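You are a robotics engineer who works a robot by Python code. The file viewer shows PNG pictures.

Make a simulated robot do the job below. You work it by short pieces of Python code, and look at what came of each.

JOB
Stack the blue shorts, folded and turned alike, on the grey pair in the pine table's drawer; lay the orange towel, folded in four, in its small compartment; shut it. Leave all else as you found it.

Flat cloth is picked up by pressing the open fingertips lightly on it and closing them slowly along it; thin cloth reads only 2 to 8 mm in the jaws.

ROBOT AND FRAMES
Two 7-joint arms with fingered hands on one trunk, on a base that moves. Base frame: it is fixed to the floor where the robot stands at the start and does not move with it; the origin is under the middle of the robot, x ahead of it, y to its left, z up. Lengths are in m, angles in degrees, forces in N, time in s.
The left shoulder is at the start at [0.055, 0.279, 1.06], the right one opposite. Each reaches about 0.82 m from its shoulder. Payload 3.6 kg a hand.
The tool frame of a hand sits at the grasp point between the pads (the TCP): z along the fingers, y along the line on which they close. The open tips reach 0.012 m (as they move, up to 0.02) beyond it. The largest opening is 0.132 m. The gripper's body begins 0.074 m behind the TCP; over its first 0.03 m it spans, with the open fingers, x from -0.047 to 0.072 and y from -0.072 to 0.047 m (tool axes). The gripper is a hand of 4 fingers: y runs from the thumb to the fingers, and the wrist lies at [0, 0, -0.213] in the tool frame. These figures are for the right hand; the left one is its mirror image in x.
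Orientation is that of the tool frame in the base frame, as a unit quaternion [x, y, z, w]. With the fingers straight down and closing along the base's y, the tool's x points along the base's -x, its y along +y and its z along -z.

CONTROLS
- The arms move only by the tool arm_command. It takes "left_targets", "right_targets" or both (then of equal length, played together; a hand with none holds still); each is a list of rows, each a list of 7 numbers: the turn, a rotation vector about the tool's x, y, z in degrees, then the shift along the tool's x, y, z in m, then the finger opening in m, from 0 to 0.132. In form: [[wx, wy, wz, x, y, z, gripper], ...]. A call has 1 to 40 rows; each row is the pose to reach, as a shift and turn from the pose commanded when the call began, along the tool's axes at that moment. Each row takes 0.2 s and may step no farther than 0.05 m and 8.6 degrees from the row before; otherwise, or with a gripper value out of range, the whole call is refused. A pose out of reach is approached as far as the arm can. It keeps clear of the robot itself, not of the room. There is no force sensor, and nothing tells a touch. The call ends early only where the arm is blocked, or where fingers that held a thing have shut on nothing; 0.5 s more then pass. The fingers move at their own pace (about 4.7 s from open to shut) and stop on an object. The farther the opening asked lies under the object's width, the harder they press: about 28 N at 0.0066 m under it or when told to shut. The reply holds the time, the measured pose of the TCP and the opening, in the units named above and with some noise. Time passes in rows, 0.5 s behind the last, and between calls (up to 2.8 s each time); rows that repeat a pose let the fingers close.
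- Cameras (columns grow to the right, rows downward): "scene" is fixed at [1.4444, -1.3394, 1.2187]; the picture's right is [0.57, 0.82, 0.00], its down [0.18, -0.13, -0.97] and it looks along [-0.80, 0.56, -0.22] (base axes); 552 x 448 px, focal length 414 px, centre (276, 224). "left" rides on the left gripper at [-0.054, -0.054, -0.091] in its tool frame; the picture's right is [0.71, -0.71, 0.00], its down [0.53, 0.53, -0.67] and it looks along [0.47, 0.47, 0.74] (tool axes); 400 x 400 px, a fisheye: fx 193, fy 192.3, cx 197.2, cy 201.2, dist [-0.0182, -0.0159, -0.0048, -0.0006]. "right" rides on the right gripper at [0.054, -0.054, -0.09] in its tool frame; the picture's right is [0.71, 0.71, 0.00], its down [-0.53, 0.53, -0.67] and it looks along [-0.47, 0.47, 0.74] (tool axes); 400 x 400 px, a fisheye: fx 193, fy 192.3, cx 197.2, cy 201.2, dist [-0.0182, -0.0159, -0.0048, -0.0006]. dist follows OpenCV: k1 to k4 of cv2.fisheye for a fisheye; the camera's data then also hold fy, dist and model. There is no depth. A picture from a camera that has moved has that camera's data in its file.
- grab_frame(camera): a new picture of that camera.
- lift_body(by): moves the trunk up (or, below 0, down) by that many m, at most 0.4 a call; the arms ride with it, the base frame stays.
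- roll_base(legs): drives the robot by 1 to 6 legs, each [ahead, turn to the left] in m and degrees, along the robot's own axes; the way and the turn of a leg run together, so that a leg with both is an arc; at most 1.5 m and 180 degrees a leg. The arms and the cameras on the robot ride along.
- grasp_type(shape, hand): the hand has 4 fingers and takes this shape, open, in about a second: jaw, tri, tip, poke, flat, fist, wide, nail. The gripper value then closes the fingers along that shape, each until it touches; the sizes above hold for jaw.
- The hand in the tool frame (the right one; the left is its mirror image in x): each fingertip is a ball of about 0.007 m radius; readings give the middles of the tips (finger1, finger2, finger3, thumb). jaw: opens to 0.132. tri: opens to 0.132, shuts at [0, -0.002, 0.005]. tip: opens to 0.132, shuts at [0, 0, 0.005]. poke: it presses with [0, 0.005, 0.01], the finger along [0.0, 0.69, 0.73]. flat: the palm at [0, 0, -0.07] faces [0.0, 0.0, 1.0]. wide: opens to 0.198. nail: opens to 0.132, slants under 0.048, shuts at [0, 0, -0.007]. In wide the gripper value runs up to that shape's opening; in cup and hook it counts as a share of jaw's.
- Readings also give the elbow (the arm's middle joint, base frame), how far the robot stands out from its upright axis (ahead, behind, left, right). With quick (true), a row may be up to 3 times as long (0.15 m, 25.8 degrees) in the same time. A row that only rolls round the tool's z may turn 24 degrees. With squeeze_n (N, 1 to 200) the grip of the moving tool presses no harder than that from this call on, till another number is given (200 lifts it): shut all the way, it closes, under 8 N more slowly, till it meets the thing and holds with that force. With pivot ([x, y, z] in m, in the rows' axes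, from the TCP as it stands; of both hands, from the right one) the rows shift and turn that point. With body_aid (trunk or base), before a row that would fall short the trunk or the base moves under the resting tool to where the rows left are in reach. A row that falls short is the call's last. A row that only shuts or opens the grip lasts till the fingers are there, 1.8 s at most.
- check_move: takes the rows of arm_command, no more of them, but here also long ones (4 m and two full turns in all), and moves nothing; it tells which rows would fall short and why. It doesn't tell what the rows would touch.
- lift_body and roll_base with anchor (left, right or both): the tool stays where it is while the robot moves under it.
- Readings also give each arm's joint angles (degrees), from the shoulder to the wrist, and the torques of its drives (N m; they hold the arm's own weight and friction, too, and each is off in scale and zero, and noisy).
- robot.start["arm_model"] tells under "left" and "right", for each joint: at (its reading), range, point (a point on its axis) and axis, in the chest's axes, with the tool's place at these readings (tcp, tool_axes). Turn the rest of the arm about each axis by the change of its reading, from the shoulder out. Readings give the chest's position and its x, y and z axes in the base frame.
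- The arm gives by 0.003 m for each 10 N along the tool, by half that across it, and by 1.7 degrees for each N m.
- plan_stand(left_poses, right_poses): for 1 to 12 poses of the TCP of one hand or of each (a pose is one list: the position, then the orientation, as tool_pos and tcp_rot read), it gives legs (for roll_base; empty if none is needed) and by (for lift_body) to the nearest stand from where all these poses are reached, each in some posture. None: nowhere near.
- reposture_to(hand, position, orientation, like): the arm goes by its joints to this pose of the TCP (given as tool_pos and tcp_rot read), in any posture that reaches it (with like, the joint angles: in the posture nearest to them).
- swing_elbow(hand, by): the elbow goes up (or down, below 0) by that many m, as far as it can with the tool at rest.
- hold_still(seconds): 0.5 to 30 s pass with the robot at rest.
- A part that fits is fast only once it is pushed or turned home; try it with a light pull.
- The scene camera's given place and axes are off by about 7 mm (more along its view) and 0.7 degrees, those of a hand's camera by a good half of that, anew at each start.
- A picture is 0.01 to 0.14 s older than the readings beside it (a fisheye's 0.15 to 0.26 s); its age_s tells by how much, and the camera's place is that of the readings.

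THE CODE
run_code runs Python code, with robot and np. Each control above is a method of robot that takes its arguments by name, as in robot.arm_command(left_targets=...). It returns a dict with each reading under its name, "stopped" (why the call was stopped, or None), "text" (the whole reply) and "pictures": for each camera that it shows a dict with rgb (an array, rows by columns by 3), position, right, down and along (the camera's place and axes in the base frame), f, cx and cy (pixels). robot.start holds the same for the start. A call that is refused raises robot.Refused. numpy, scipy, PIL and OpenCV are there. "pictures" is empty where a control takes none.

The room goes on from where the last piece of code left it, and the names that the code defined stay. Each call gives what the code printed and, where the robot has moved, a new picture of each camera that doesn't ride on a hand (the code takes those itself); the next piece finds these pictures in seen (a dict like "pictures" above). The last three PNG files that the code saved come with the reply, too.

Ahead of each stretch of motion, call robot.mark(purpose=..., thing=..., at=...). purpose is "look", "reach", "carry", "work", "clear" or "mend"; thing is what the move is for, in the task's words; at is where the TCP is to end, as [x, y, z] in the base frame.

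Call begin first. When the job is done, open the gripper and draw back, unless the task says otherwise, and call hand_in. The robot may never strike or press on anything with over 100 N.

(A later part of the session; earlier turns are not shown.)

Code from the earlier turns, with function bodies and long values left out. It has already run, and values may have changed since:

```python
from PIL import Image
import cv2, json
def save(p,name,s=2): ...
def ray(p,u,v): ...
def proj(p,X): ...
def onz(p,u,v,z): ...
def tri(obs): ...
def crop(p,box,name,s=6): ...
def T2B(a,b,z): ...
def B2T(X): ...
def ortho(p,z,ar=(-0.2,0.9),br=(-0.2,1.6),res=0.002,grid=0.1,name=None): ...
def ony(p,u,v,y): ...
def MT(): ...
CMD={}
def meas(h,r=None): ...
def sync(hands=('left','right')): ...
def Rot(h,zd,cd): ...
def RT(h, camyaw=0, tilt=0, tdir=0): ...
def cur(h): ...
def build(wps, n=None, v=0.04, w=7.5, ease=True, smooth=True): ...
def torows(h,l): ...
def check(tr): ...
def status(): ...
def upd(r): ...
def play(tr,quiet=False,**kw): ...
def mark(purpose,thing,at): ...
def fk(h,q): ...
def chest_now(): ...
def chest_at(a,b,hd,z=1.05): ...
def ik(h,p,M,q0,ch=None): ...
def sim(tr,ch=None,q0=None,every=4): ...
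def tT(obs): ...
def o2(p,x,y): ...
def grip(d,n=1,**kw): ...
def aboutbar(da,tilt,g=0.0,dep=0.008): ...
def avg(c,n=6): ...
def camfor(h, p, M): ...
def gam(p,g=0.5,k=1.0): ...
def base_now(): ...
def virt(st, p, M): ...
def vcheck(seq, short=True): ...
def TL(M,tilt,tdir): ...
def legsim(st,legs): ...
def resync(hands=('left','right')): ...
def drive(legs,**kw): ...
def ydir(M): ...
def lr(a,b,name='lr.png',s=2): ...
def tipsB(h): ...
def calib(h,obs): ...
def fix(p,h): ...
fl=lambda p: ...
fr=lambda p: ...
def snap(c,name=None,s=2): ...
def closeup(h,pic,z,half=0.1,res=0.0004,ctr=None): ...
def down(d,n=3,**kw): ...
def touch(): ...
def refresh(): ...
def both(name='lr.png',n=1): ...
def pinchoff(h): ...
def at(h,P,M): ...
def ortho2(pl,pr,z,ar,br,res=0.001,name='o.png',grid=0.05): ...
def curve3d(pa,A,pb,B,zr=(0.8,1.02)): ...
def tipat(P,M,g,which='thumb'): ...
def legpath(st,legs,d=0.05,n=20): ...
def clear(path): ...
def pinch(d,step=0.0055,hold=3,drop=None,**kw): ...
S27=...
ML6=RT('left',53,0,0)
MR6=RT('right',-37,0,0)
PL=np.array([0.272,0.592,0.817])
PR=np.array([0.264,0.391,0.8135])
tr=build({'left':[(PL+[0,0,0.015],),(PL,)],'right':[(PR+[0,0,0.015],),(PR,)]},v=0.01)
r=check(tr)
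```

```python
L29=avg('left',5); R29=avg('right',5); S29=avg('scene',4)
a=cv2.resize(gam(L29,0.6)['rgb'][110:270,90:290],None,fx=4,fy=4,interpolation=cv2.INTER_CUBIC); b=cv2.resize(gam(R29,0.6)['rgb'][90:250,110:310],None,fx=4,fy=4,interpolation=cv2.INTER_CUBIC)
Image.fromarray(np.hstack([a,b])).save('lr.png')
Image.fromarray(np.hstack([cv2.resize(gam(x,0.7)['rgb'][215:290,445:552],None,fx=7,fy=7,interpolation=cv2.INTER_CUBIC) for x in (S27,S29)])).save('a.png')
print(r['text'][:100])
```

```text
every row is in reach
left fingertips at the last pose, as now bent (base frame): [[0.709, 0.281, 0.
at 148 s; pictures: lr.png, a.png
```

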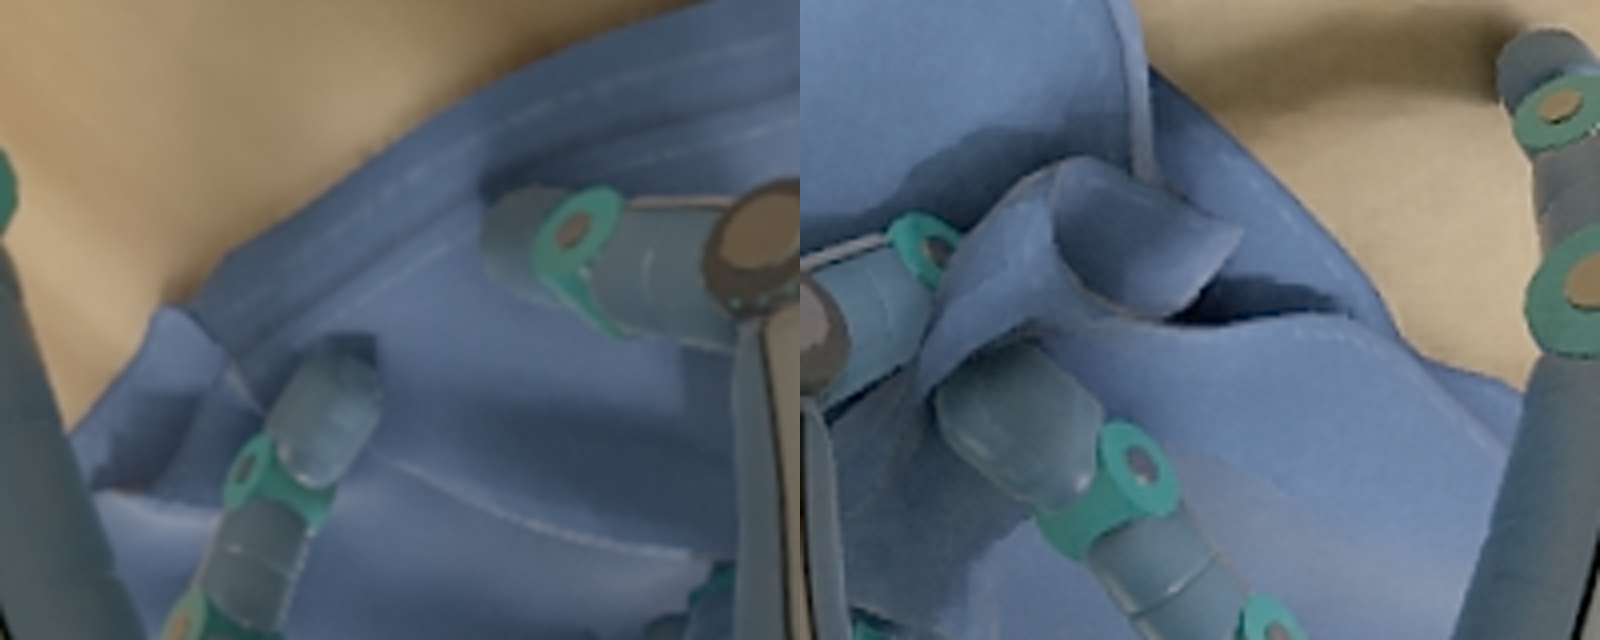

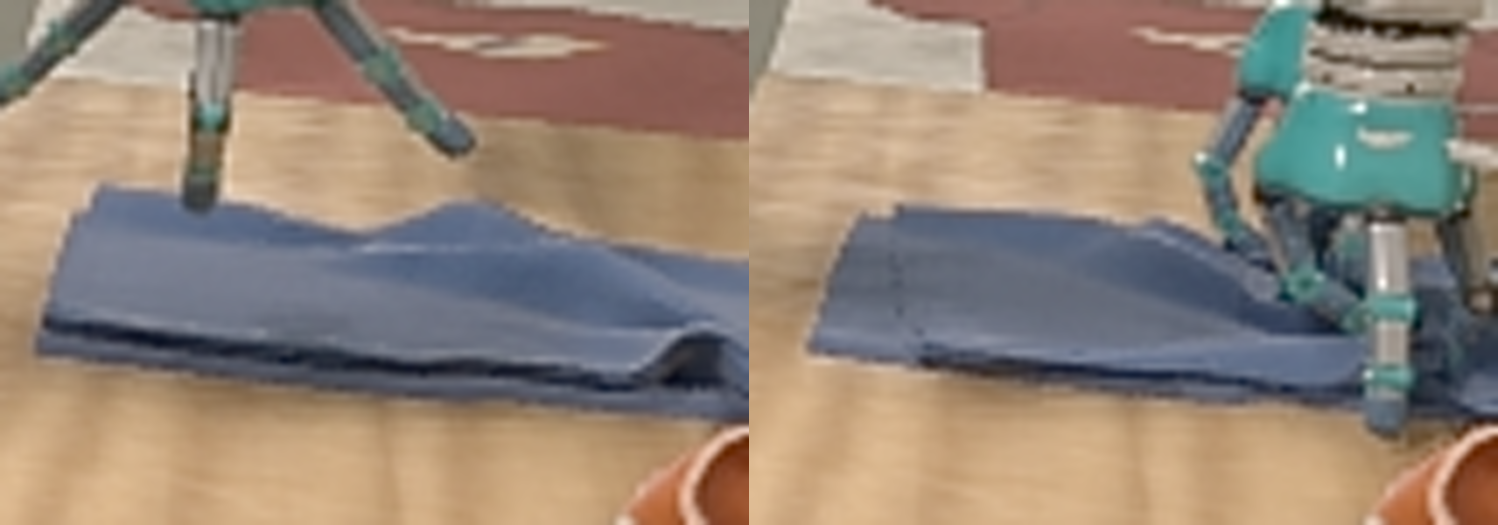

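```python
resync(); CMD['left'][2]=0.034; CMD['right'][2]=0.0
pl,Ml,_=cur('left'); pr,Mr,_=cur('right')
mark('mend','blue shorts',pl+[0,0.035,0])
tr=build({'left':[(pl+[0,0,-0.0012],),(pl+[-0.004,0.032,-0.0022],)],'right':[(pr+[0,0,-0.0015],),(pr+[0,0,-0.0015],)]},v=0.006,smooth=False)
play(tr,quiet=True); touch()
L30,R30=both(n=2)
```

```text
left z 0.8136 err [-0.2 -0.1  0.1] rerr 0.0 gap 0.0302 tips [[-0.0918, 0.0003, -0.0061], [-0.0002, 0.02, 0.0045], [0.0915, 0.0004, -0.0056], [0.0001, -0.0214, 0.0055]] tq [15.31, 3.66, 5.86, -0.79, 0.2, 0.1, -0.09]
right z 0.8133 err [0.  0.2 0.4] rerr 0.1 gap 0.0534 tips [[0.0748, 0.0007, 0.0043], [0.0003, -0.0238, -0.0179], [-0.0771, -0.0002, 0.0032], [-0.0006, -0.0238, 0.0014]] tq [17.84, 6.19, 1.29, -1.3, -0.29, 0.12, 0.08]
at 151 s; pictures: scene, lr.png
```

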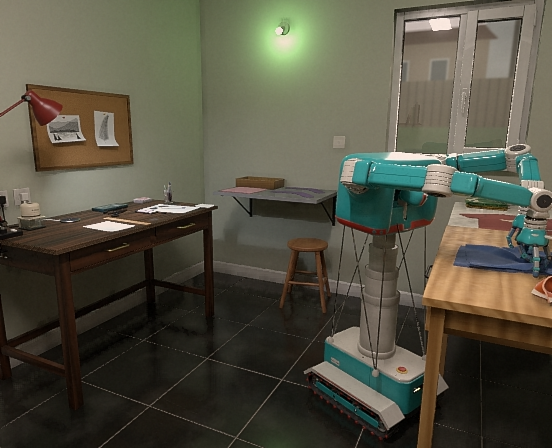

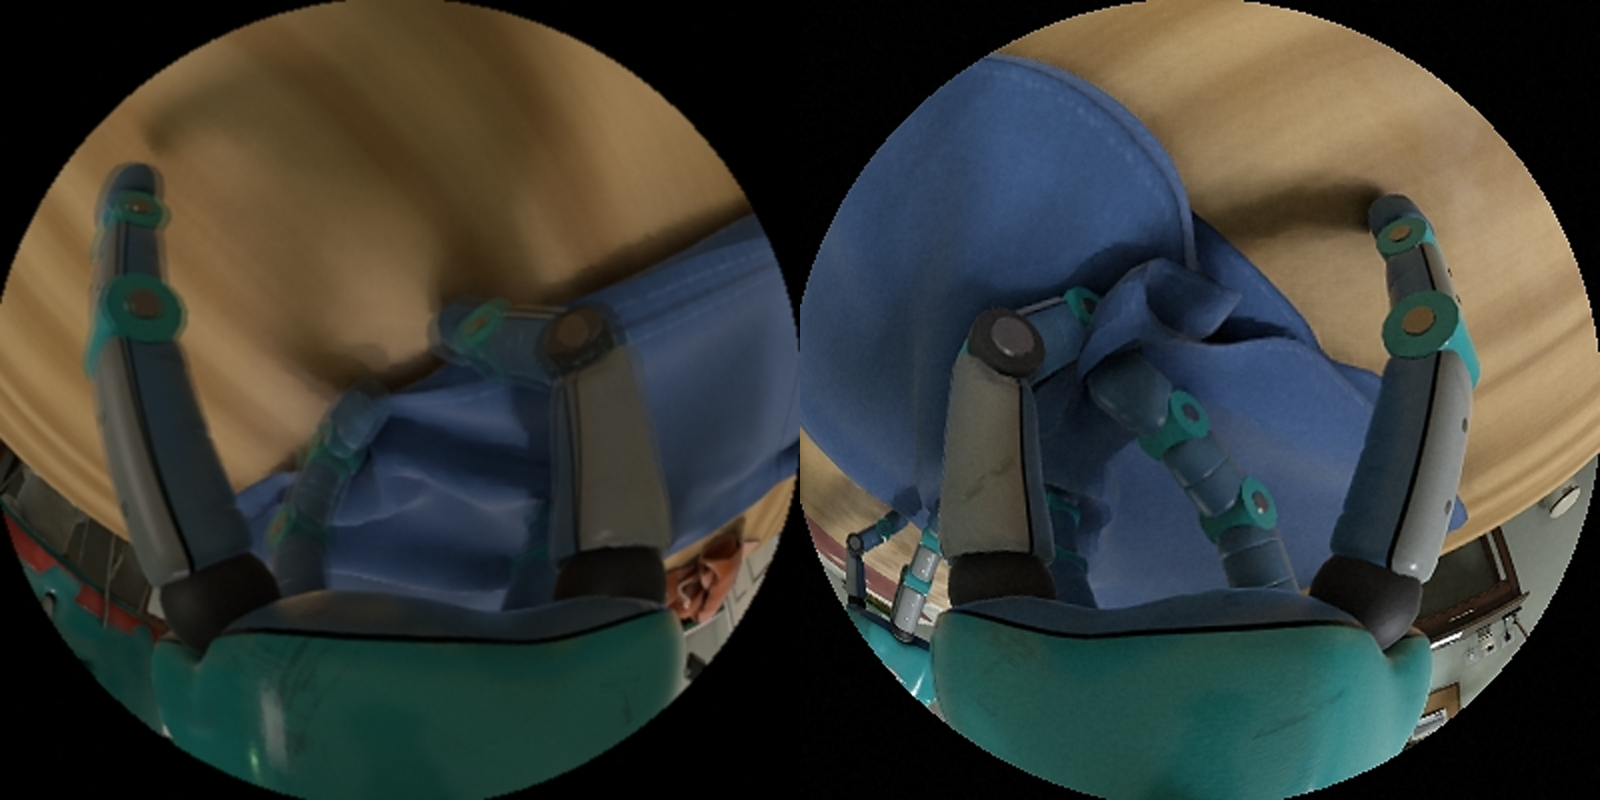

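```python
pl,Ml,_=cur('left'); pr,Mr,_=cur('right')
mark('mend','blue shorts',(0.2,0.38,0.90))
tr={'left':[(pl+[0,0,0.006*i],Ml,0.04+0.005*i) for i in range(1,8)],'right':[(pr+[-0.002*i,0,0.002*i],Mr,0.02+0.009*i) for i in range(1,8)]}
play(tr,quiet=True); touch()
tr=build({'left':[((0.24,0.60,0.93),RT('left',20,15,0),0.09),((0.20,0.55,1.0),RT('left',-20,38,-20),0.11)],'right':[(cur('right')[0]+[0,0,0.05],Mr,0.08),((0.16,0.33,0.91),RT('right',-60,0,0),0.06)]},v=0.03)
r=check(tr)
if 'fall short' not in r['text']:
    play(tr)
    L31,R31=both(n=3)
    ortho2(gam(L31,.75),gam(R31,.75),0.808,(-0.0,0.56),(0.28,0.7),res=0.0007)
    S31=avg('scene',3); crop(S31,(430,190,552,300),'a.png',8)
```

```text
left z 0.8547 err [-0.6 -0.7 -0.8] rerr 0.0 gap 0.0739 tips [[-0.096, -0.0001, -0.0094], [-0.0002, 0.043, 0.0057], [0.0953, -0.0005, -0.008], [-0.0009, -0.0438, 0.0052]] tq [15.79, 3.48, 6.11, -1.34, 0.0, 0.07, -0.07]
right z 0.8257 err [-0.3  0.1 -1.2] rerr 0.2 gap 0.0828 tips [[0.0913, -0.0005, -0.0053], [0.0, 0.0486, 0.0046], [-0.0942, 0.0003, -0.0079], [0.0001, -0.0476, 0.004]] tq [21.66, 6.69, 3.32, -1.15, -0.08, -0.12, 0.07]
every row is in reach
left fingertips at the last pose, as now bent (base frame): [[0.76, 0.21, 1.048], [0.699, 0.161, 0.977], [0.681, 0.058, 0.964], [0.758, 0.109, 1.014]]
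right fingertips at the last pose, as now bent (base frame): [[0.827, -0.162, 0.914], [0.756, -0.088, 0.904], [0.777, 0.016, 0.916], [0.849, -0.062, 0.904]]
left T [0.1993 0.5496 0.9996] err [-0.0007 -0.0004 -0.0004] rerr 0.2 gap 0.1091 q [124.4, 41.0, -91.6, 114.2, -99.3, 80.1, 62.3] elb [0.1797 0.8521 1.2471]
right T [0.1601 0.3302 0.909 ] err [ 0.0001  0.0002 -0.001 ] rerr 0.3 gap 0.0578 q [104.5, 46.7, -90.2, 83.1, -72.1, 81.7, 43.5] elb [-0.1065  0.2187  1.1559]
base [-0.2429  0.7062] hd -26.6 chest [-0.2282  0.7001  1.0489] t 156.3
at 156 s; pictures: scene, lr.png, o.png, a.png
```

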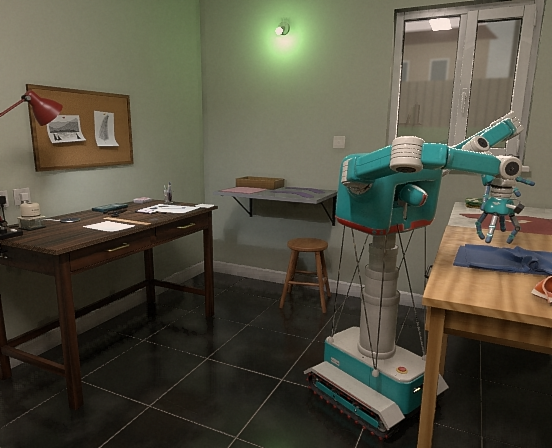

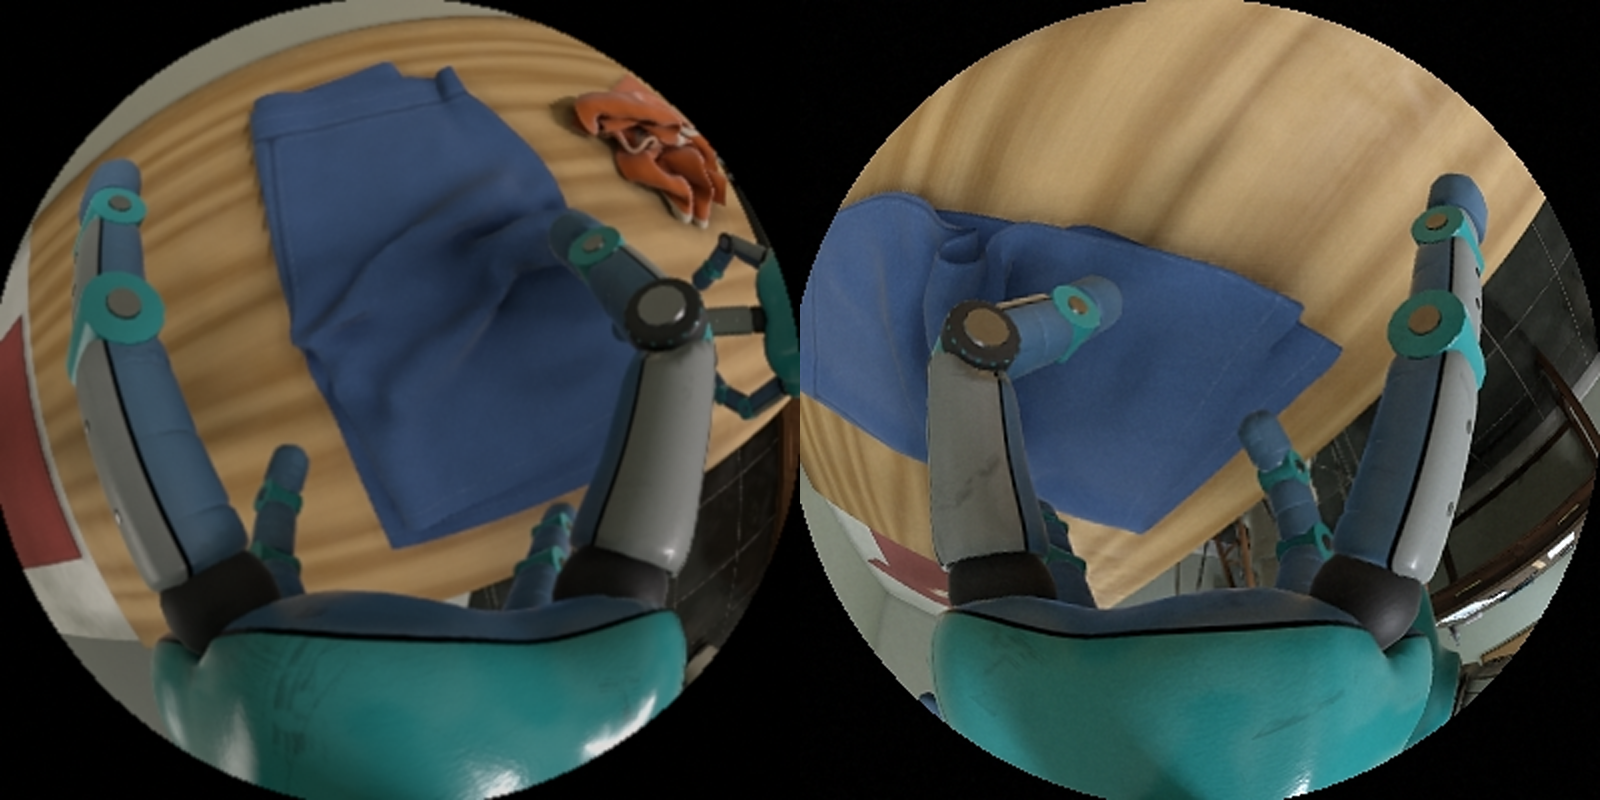

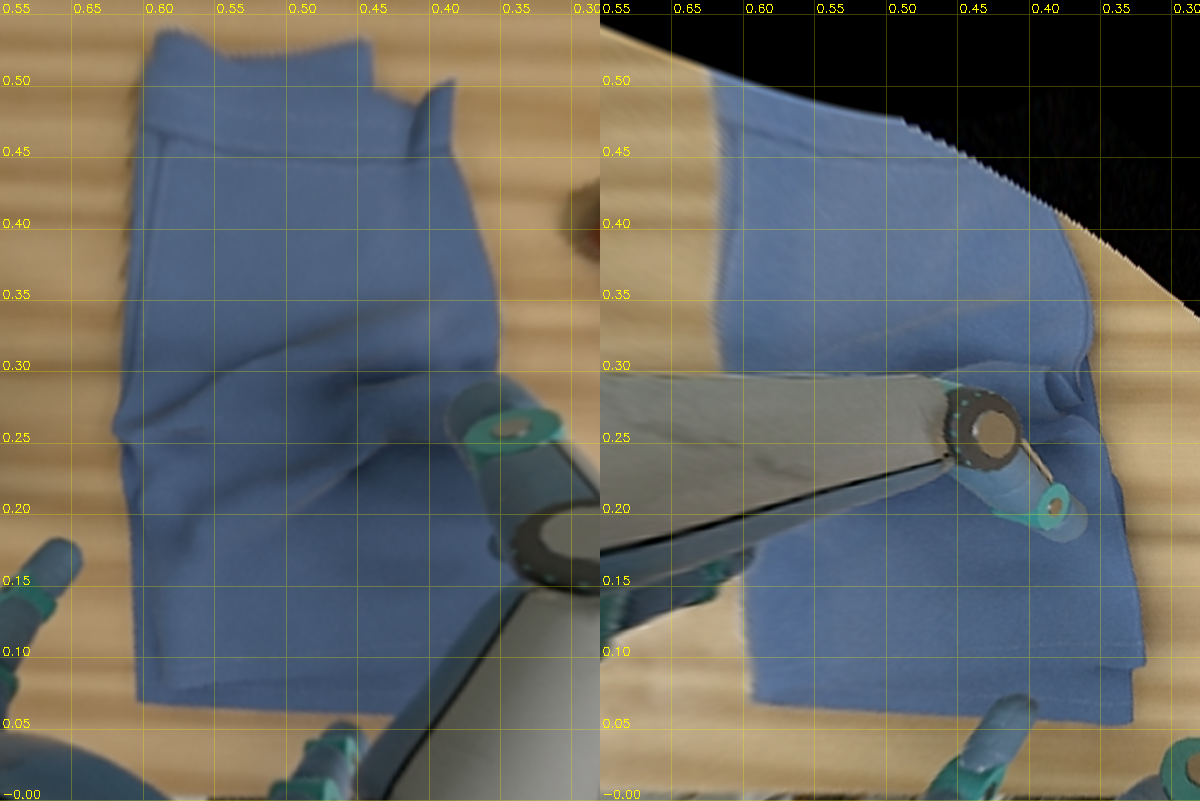

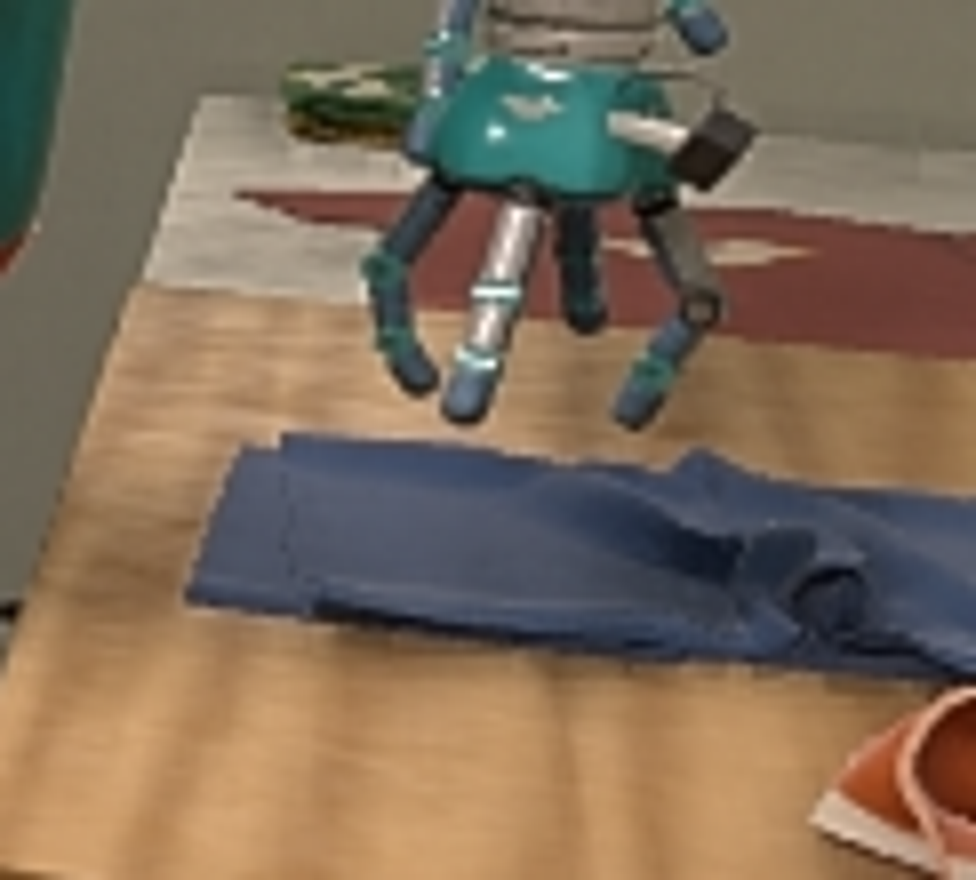

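```python
MR7=RT('right',-45,0,0)
P0=np.array([0.148,0.355,0.8150])
tr=build({'right':[(P0+[0,0,0.03],MR7,0.04),(P0,)]},v=0.02)
mark('mend','blue shorts',P0+[-0.03,0.004,0])
play(tr,quiet=True); touch()
R32=snap('right')
Image.fromarray(closeup('right',dict(R32),0.807,0.12,0.0004)).save('o.png')
```

```text
left z 0.9995 err [-1.  -0.2 -0.5] rerr 0.2 gap 0.1092 tips [[-0.096, -0.0001, -0.0094], [0.0003, 0.062, 0.0049], [0.095, 0.0003, -0.0098], [-0.0003, -0.0619, 0.0059]] tq [12.88, 3.55, 5.42, -2.24, -0.44, 0.11, -0.06]
right z 0.8163 err [-0.   0.1  1.3] rerr 0.1 gap 0.0394 tips [[0.0966, 0.0005, -0.0088], [-0.0004, 0.0244, 0.0052], [-0.0904, 0.0, -0.0034], [-0.0002, -0.025, 0.0051]] tq [16.07, 3.85, 2.75, -0.88, 0.09, -0.15, 0.03]
at 158 s; pictures: scene, o.png
```

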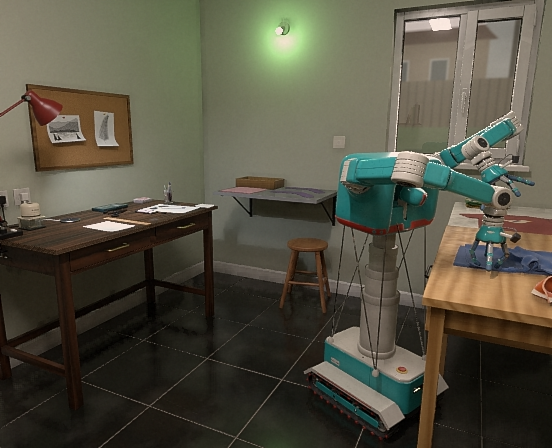

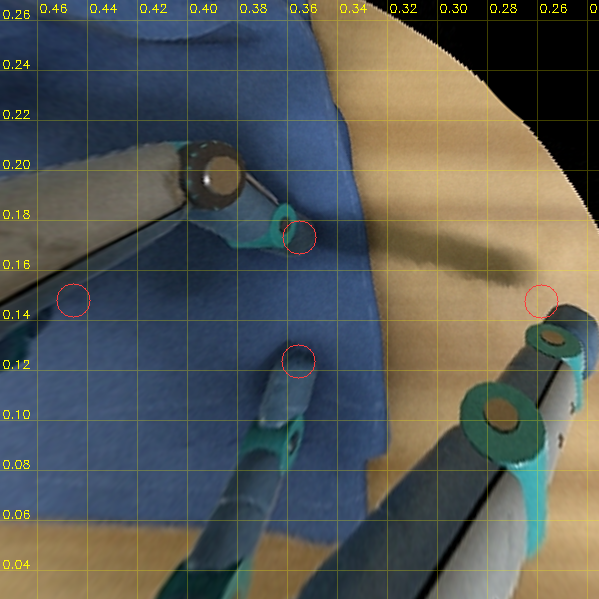

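```python
tr=build({'right':[(P0+[-0.003,0,0.0005],),(P0+[-0.027,0.005,0.0005],)]},v=0.005,smooth=False)
play(tr,quiet=True); touch()
R33=avg('right',2); L33=avg('left',2)
Image.fromarray(np.hstack([closeup('right',gam(L33,.7),0.807,0.16,0.0005,ctr=(0.16,0.46)),closeup('right',gam(R33,.7),0.807,0.16,0.0005,ctr=(0.16,0.46))])).save('o.png')
S33=avg('scene',3); crop(S33,(430,190,552,300),'a.png',8)
```

```text
left z 0.9995 err [-0.7 -0.3 -0.5] rerr 0.2 gap 0.1092 tips [[-0.096, -0.0001, -0.0094], [0.0003, 0.062, 0.0049], [0.095, 0.0003, -0.0098], [-0.0003, -0.0619, 0.0059]] tq [13.19, 4.09, 5.61, -2.22, -0.44, 0.1, -0.07]
right z 0.8173 err [1.5 0.6 1.8] rerr 0.4 gap 0.0391 tips [[0.0966, 0.0005, -0.0088], [0.0004, 0.0261, 0.0051], [-0.0904, 0.0, -0.0034], [0.0002, -0.0271, 0.006]] tq [15.53, 4.05, 2.87, -0.51, 0.54, 0.4, 0.05]
at 160 s; pictures: scene, o.png, a.png
```

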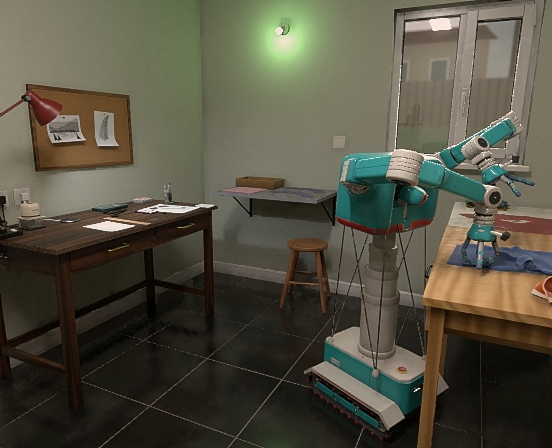

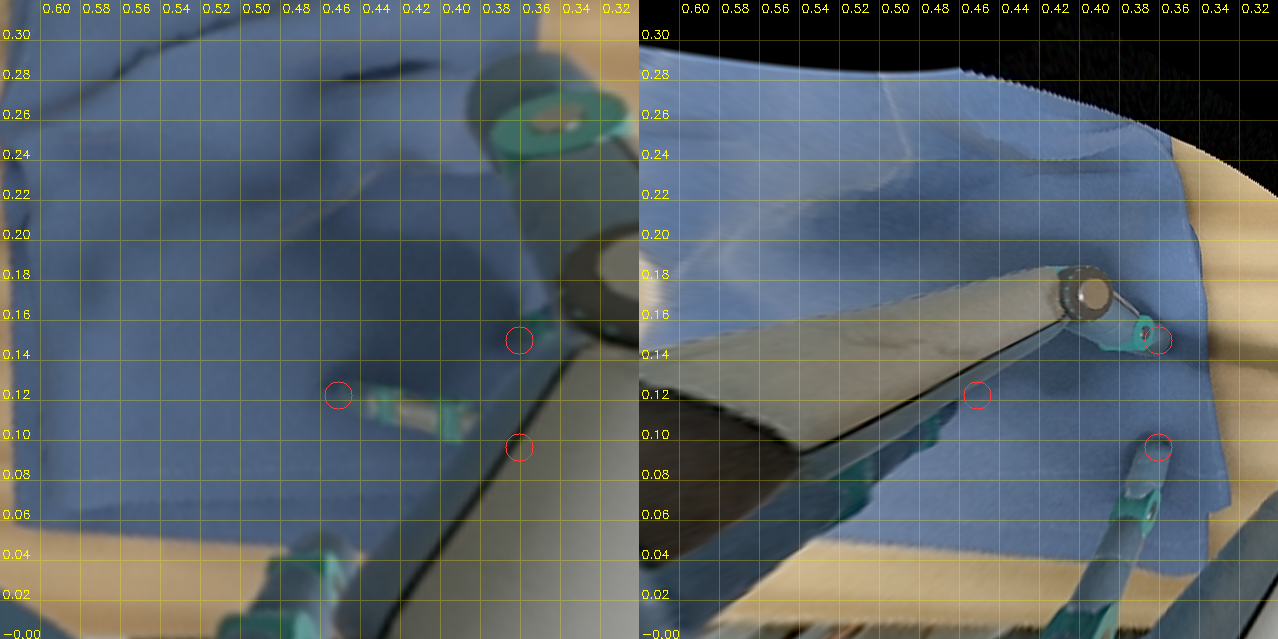

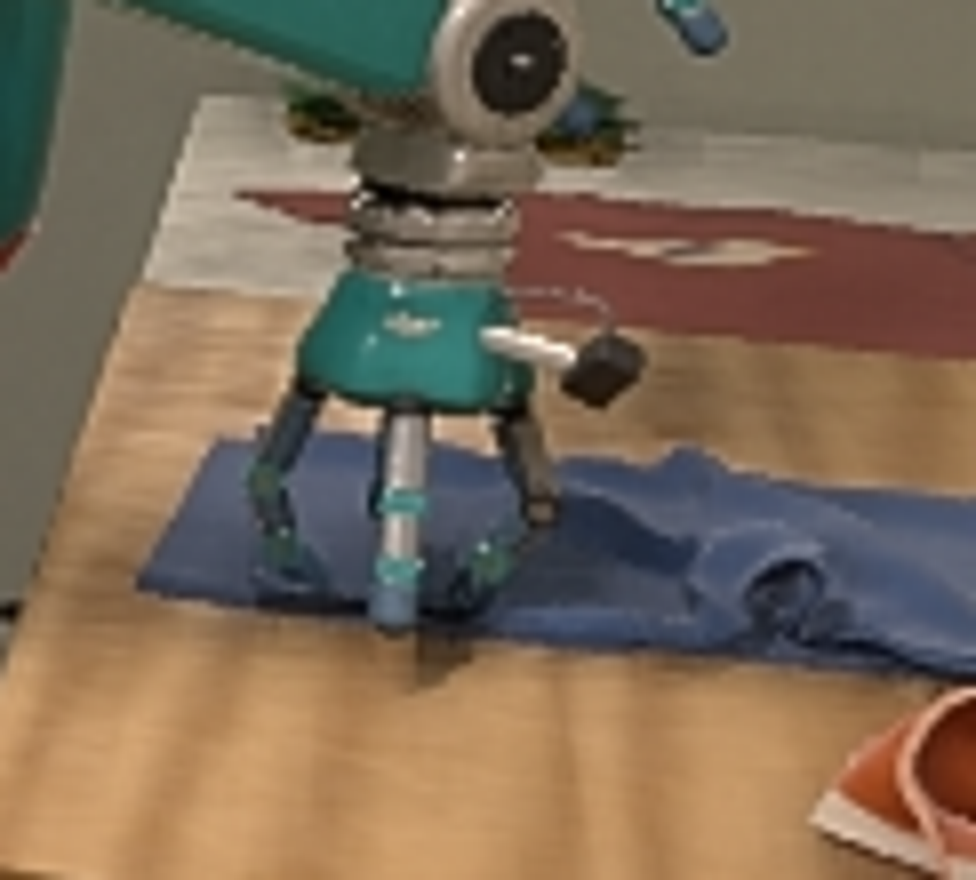

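```python
ML7=RT('left',-45-17,0,0)
print(ML7[:,1])
wt=tipat((0.054,0.462,0.8075),ML7,0.09)
print(wt[0], wt[0]+ML7@np.array([0,0.052,0.005]))
tr=build({'left':[((0.10,0.53,0.90),RT('left',-55,5,-45),0.09),(wt[0]+[0,0,0.02],ML7,0.09)]},v=0.03)
r=check(tr)
for cy in (-62,-152,28,118):
    Mx=RT('left',cy,0,0)
    print(cy); check(build({'left':[((0.10,0.54,0.92),Mx,0.09),((0.069,0.512,0.815),Mx,0.09)]},w=8.2))
```

```text
[0.2924 0.9563 0.    ]
[0.0692 0.5117 0.8125] [0.0844 0.5615 0.8075]
every row is in reach
left fingertips at the last pose, as now bent (base frame): [[0.725, 0.058, 0.841], [0.618, 0.096, 0.826], [0.54, 0.013, 0.84], [0.647, -0.025, 0.826]]
-62
every row is in reach
left fingertips at the last pose, as now bent (base frame): [[0.725, 0.058, 0.823], [0.617, 0.096, 0.809], [0.54, 0.013, 0.823], [0.646, -0.025, 0.809]]
-152
every row is in reach
left fingertips at the last pose, as now bent (base frame): [[0.654, -0.058, 0.823], [0.692, 0.05, 0.809], [0.609, 0.128, 0.823], [0.572, 0.021, 0.809]]
28
every row is in reach
left fingertips at the last pose, as now bent (base frame): [[0.609, 0.129, 0.823], [0.572, 0.021, 0.809], [0.654, -0.057, 0.823], [0.692, 0.05, 0.809]]
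118
left hand would fall short: row 22 (row 22: the arm would meet the robot's body; short by 0.018 m and 0.0 degrees; another posture of the arm reaches the last pose; with body_aid the robot looks for a place from which the rows are in reach)
left fingertips at the last pose, as now bent (base frame): [[0.539, 0.013, 0.823], [0.646, -0.025, 0.809], [0.724, 0.058, 0.823], [0.617, 0.096, 0.809]]
at 160 s; pictures: scene
```

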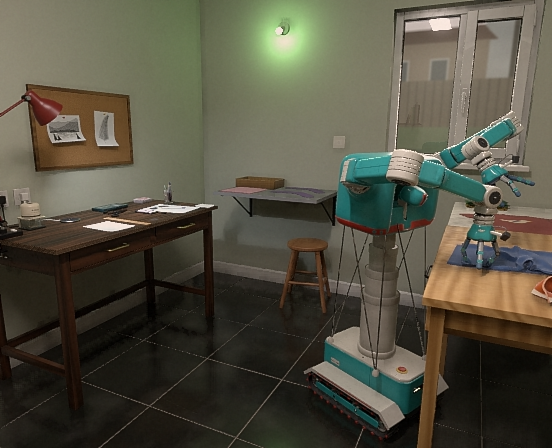

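```python
ML7=TL(RT('left',-62,0,0),1.5,73)
wt=tipat((0.054,0.462,0.8085),ML7,0.09)
mark('mend','blue shorts',wt[0])
play(build({'left':[((0.10,0.535,0.90),RT('left',-55,5,-45),0.09),(wt[0]+[0,0,0.015],ML7,0.09)]},v=0.03),quiet=True)
L34=avg('left',2)
Image.fromarray(closeup('left',gam(L34,.6),0.805,0.12,0.0004)).save('o.png')
```

```text
at 163 s; pictures: scene, o.png
```

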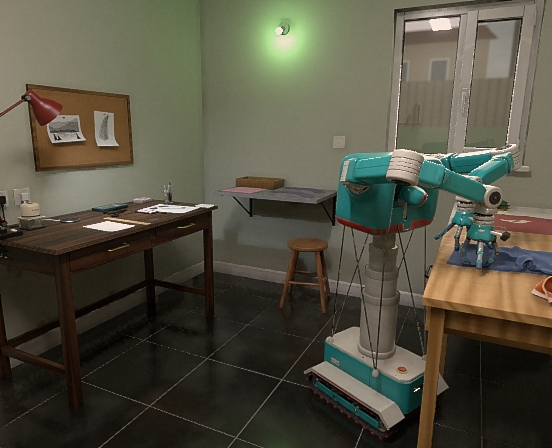

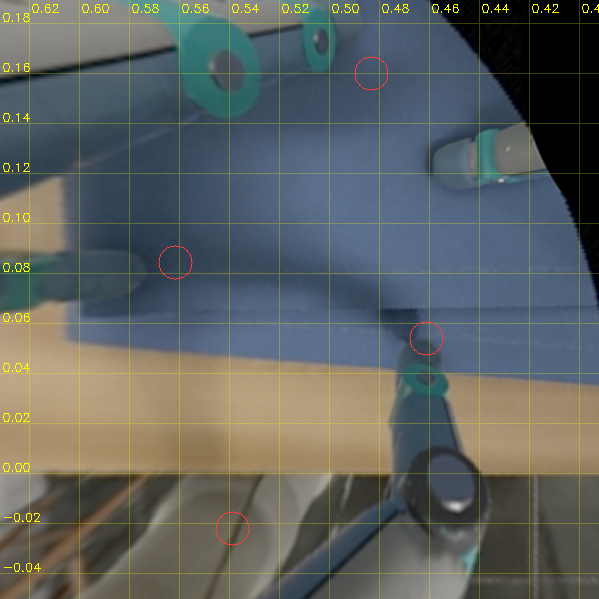

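```python
wt=tipat((0.046,0.462,0.8075),ML7,0.09)
play(build({'left':[(wt[0]+[0,0,0.006],),(wt[0],)]},v=0.008),quiet=True); touch()
pr=cur('right')[0]
play(build({'right':[(pr+[-0.002,0,0.0008],),(pr+[-0.028,0.005,0.0008],)]},v=0.005,smooth=False),quiet=True); touch()
R35=avg('right',2); L35=avg('left',2)
Image.fromarray(np.hstack([closeup('left',gam(L35,.6),0.806,0.16,0.0005,ctr=(0.12,0.46)),closeup('right',gam(R35,.7),0.807,0.16,0.0005,ctr=(0.12,0.46))])).save('o.png')
S35=avg('scene',3); crop(S35,(430,190,552,300),'a.png',8)
```

```text
left z 0.8144 err [-0.3 -0.1  0.5] rerr 0.2 gap 0.0905 tips [[-0.0953, 0.0001, -0.0077], [-0.0003, 0.0525, 0.0051], [0.0948, 0.0001, -0.0065], [0.0001, -0.0511, 0.0048]] tq [13.29, 4.61, 5.45, -0.23, 0.04, -0.21, -0.04]
right z 0.8168 err [0.5 0.8 1.3] rerr 0.2 gap 0.0402 tips [[0.0966, 0.0005, -0.0088], [0.0004, 0.0271, 0.0049], [-0.0904, 0.0, -0.0034], [0.0, -0.0266, 0.0049]] tq [15.2, 4.32, 3.18, -0.88, 0.17, 0.06, 0.0]
left z 0.8148 err [-0.5  0.1  0.9] rerr 0.2 gap 0.0902 tips [[-0.0953, 0.0001, -0.0077], [0.0005, 0.0511, 0.0047], [0.0948, 0.0001, -0.0065], [0.0003, -0.0527, 0.0045]] tq [12.99, 4.41, 5.18, -0.34, -0.17, -0.26, -0.02]
right z 0.8171 err [0.4 0.1 0.8] rerr 0.4 gap 0.0404 tips [[0.0966, 0.0005, -0.0088], [0.0004, 0.0271, 0.0049], [-0.0904, 0.0, -0.0034], [0.0002, -0.026, 0.0052]] tq [15.33, 4.65, 3.06, -0.53, 0.5, 0.32, 0.05]
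at 166 s; pictures: scene, o.png, a.png
```

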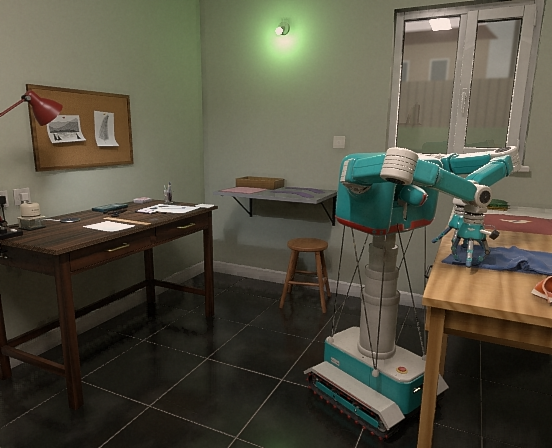

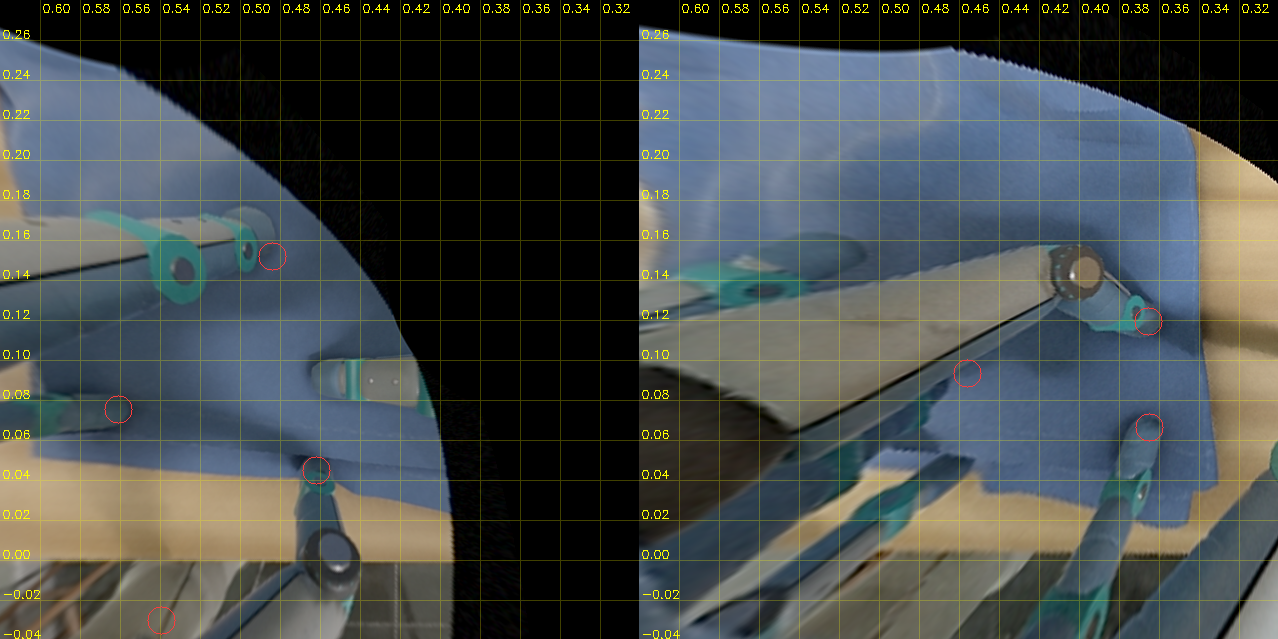

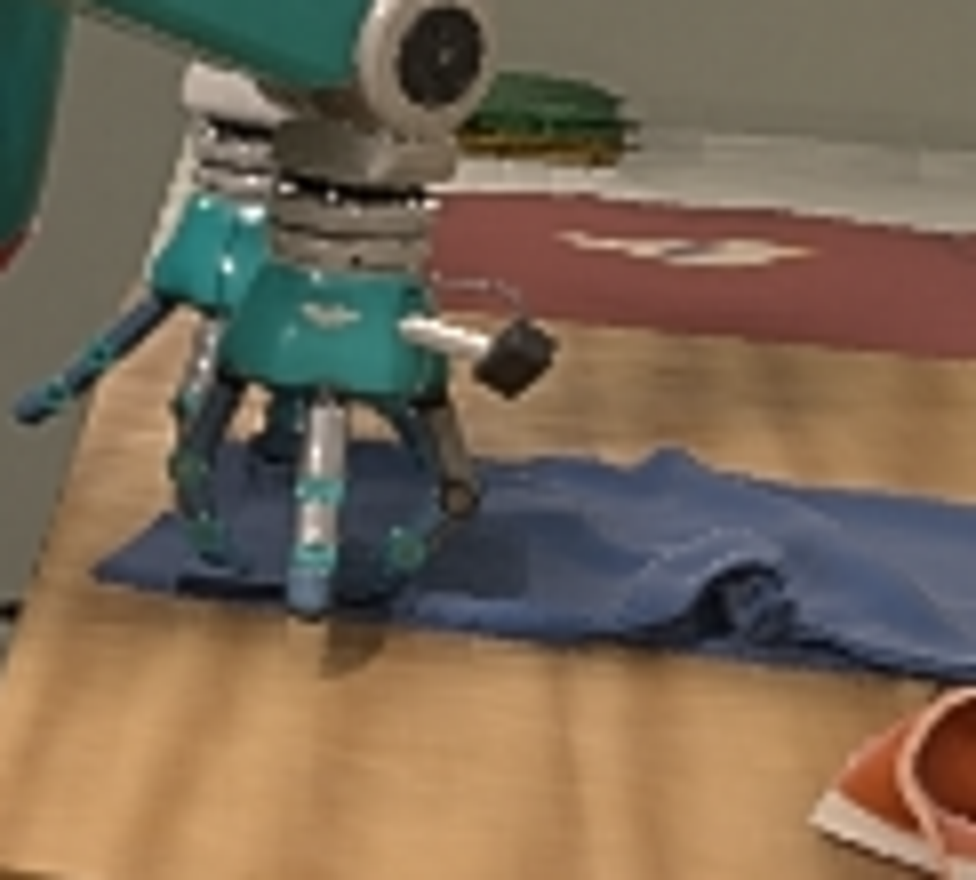

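```python
pl,Ml,_=cur('left'); pr,Mr,_=cur('right')
ML8=RT('left',-48,0,0); PLd=np.array([0.112,0.535,0.8135])
tr=build({'left':[(pl+[0.005,0.005,0.015],Ml,0.08),(PLd+[0,0,0.015],ML8,0.065),(PLd,)]},v=0.015)
r=check(tr)
if 'fall short' not in r['text']:
    mark('work','blue shorts',PLd+[-0.088,0.012,0])
    play(tr,quiet=True); touch()
    tr=build({'left':[(PLd+[-0.004,0,-0.0005],),(PLd+[-0.092,0.012,-0.0005],)],'right':[(pr+[-0.003,0,-0.0012],),(pr+[-0.075,0.012,-0.0012],)]},v=0.009,smooth=False)
    r=check(tr)
```

```text
every row is in reach
left fingertips at the last pose, as now bent (base frame): [[0.741, 0.121, 0.821], [0.634, 0.122, 0.808], [0.574, 0.034, 0.819], [0.681, 0.031, 0.808]]
left z 0.8150 err [-0.5 -0.2  1.5] rerr 0.2 gap 0.0614 tips [[-0.0948, -0.0005, -0.009], [0.0003, 0.0338, 0.0038], [0.0954, -0.0002, -0.0086], [-0.0005, -0.0402, 0.0047]] tq [13.27, 3.84, 4.8, -0.91, -0.13, -0.03, -0.12]
right z 0.8159 err [-0.6  0.  -0.4] rerr 0.1 gap 0.0347 tips [[0.0892, 0.0006, -0.0044], [0.0, 0.0194, 0.0028], [-0.0872, 0.0004, -0.0025], [0.0, -0.0218, 0.0042]] tq [16.21, 4.22, 3.94, -0.69, 0.16, 0.07, 0.11]
every row is in reach
left fingertips at the last pose, as now bent (base frame): [[0.656, 0.085, 0.82], [0.56, 0.064, 0.809], [0.488, -0.003, 0.82], [0.587, 0.011, 0.808]]
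right fingertips at the last pose, as now bent (base frame): [[0.701, -0.182, 0.817], [0.64, -0.116, 0.81], [0.612, -0.031, 0.817], [0.675, -0.095, 0.81]]
at 168 s; pictures: scene
```

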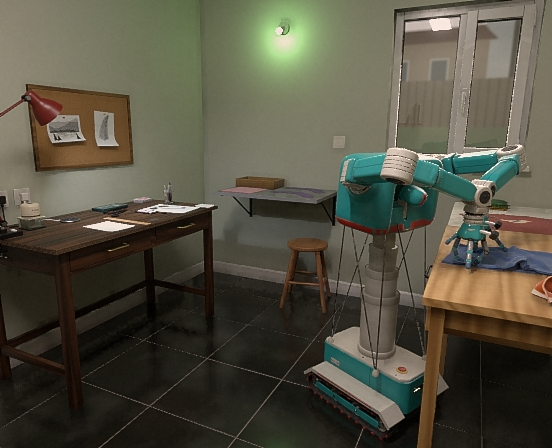

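```python
tr=build({'left':[(PLd+[-0.002,0,0],),(PLd+[-0.092,0.012,0],)],'right':[(pr+[-0.002,0,-0.0025],),(pr+[-0.075,0.012,-0.0025],)]},v=0.009,smooth=False)
play(tr,quiet=True); touch()
L36,R36=both(n=2)
S36=avg('scene',3); crop(S36,(410,190,552,300),'a.png',8)
```

```text
left z 0.8147 err [ 0.1 -0.5  1.2] rerr 0.4 gap 0.0374 tips [[-0.092, 0.0002, -0.0055], [-0.0001, 0.0213, 0.0042], [0.0914, -0.0002, -0.0048], [0.0004, -0.0254, 0.0048]] tq [11.97, 2.33, 5.16, 0.04, 0.47, -0.4, -0.09]
right z 0.8154 err [0.9 0.5 1.6] rerr 0.5 gap 0.034 tips [[0.0931, 0.0, -0.006], [0.0006, 0.019, 0.0037], [-0.0937, -0.0003, -0.0068], [0.001, -0.0227, 0.0046]] tq [11.16, 3.27, 1.57, -0.29, 0.77, 0.24, 0.02]
at 173 s; pictures: scene, lr.png, a.png
```

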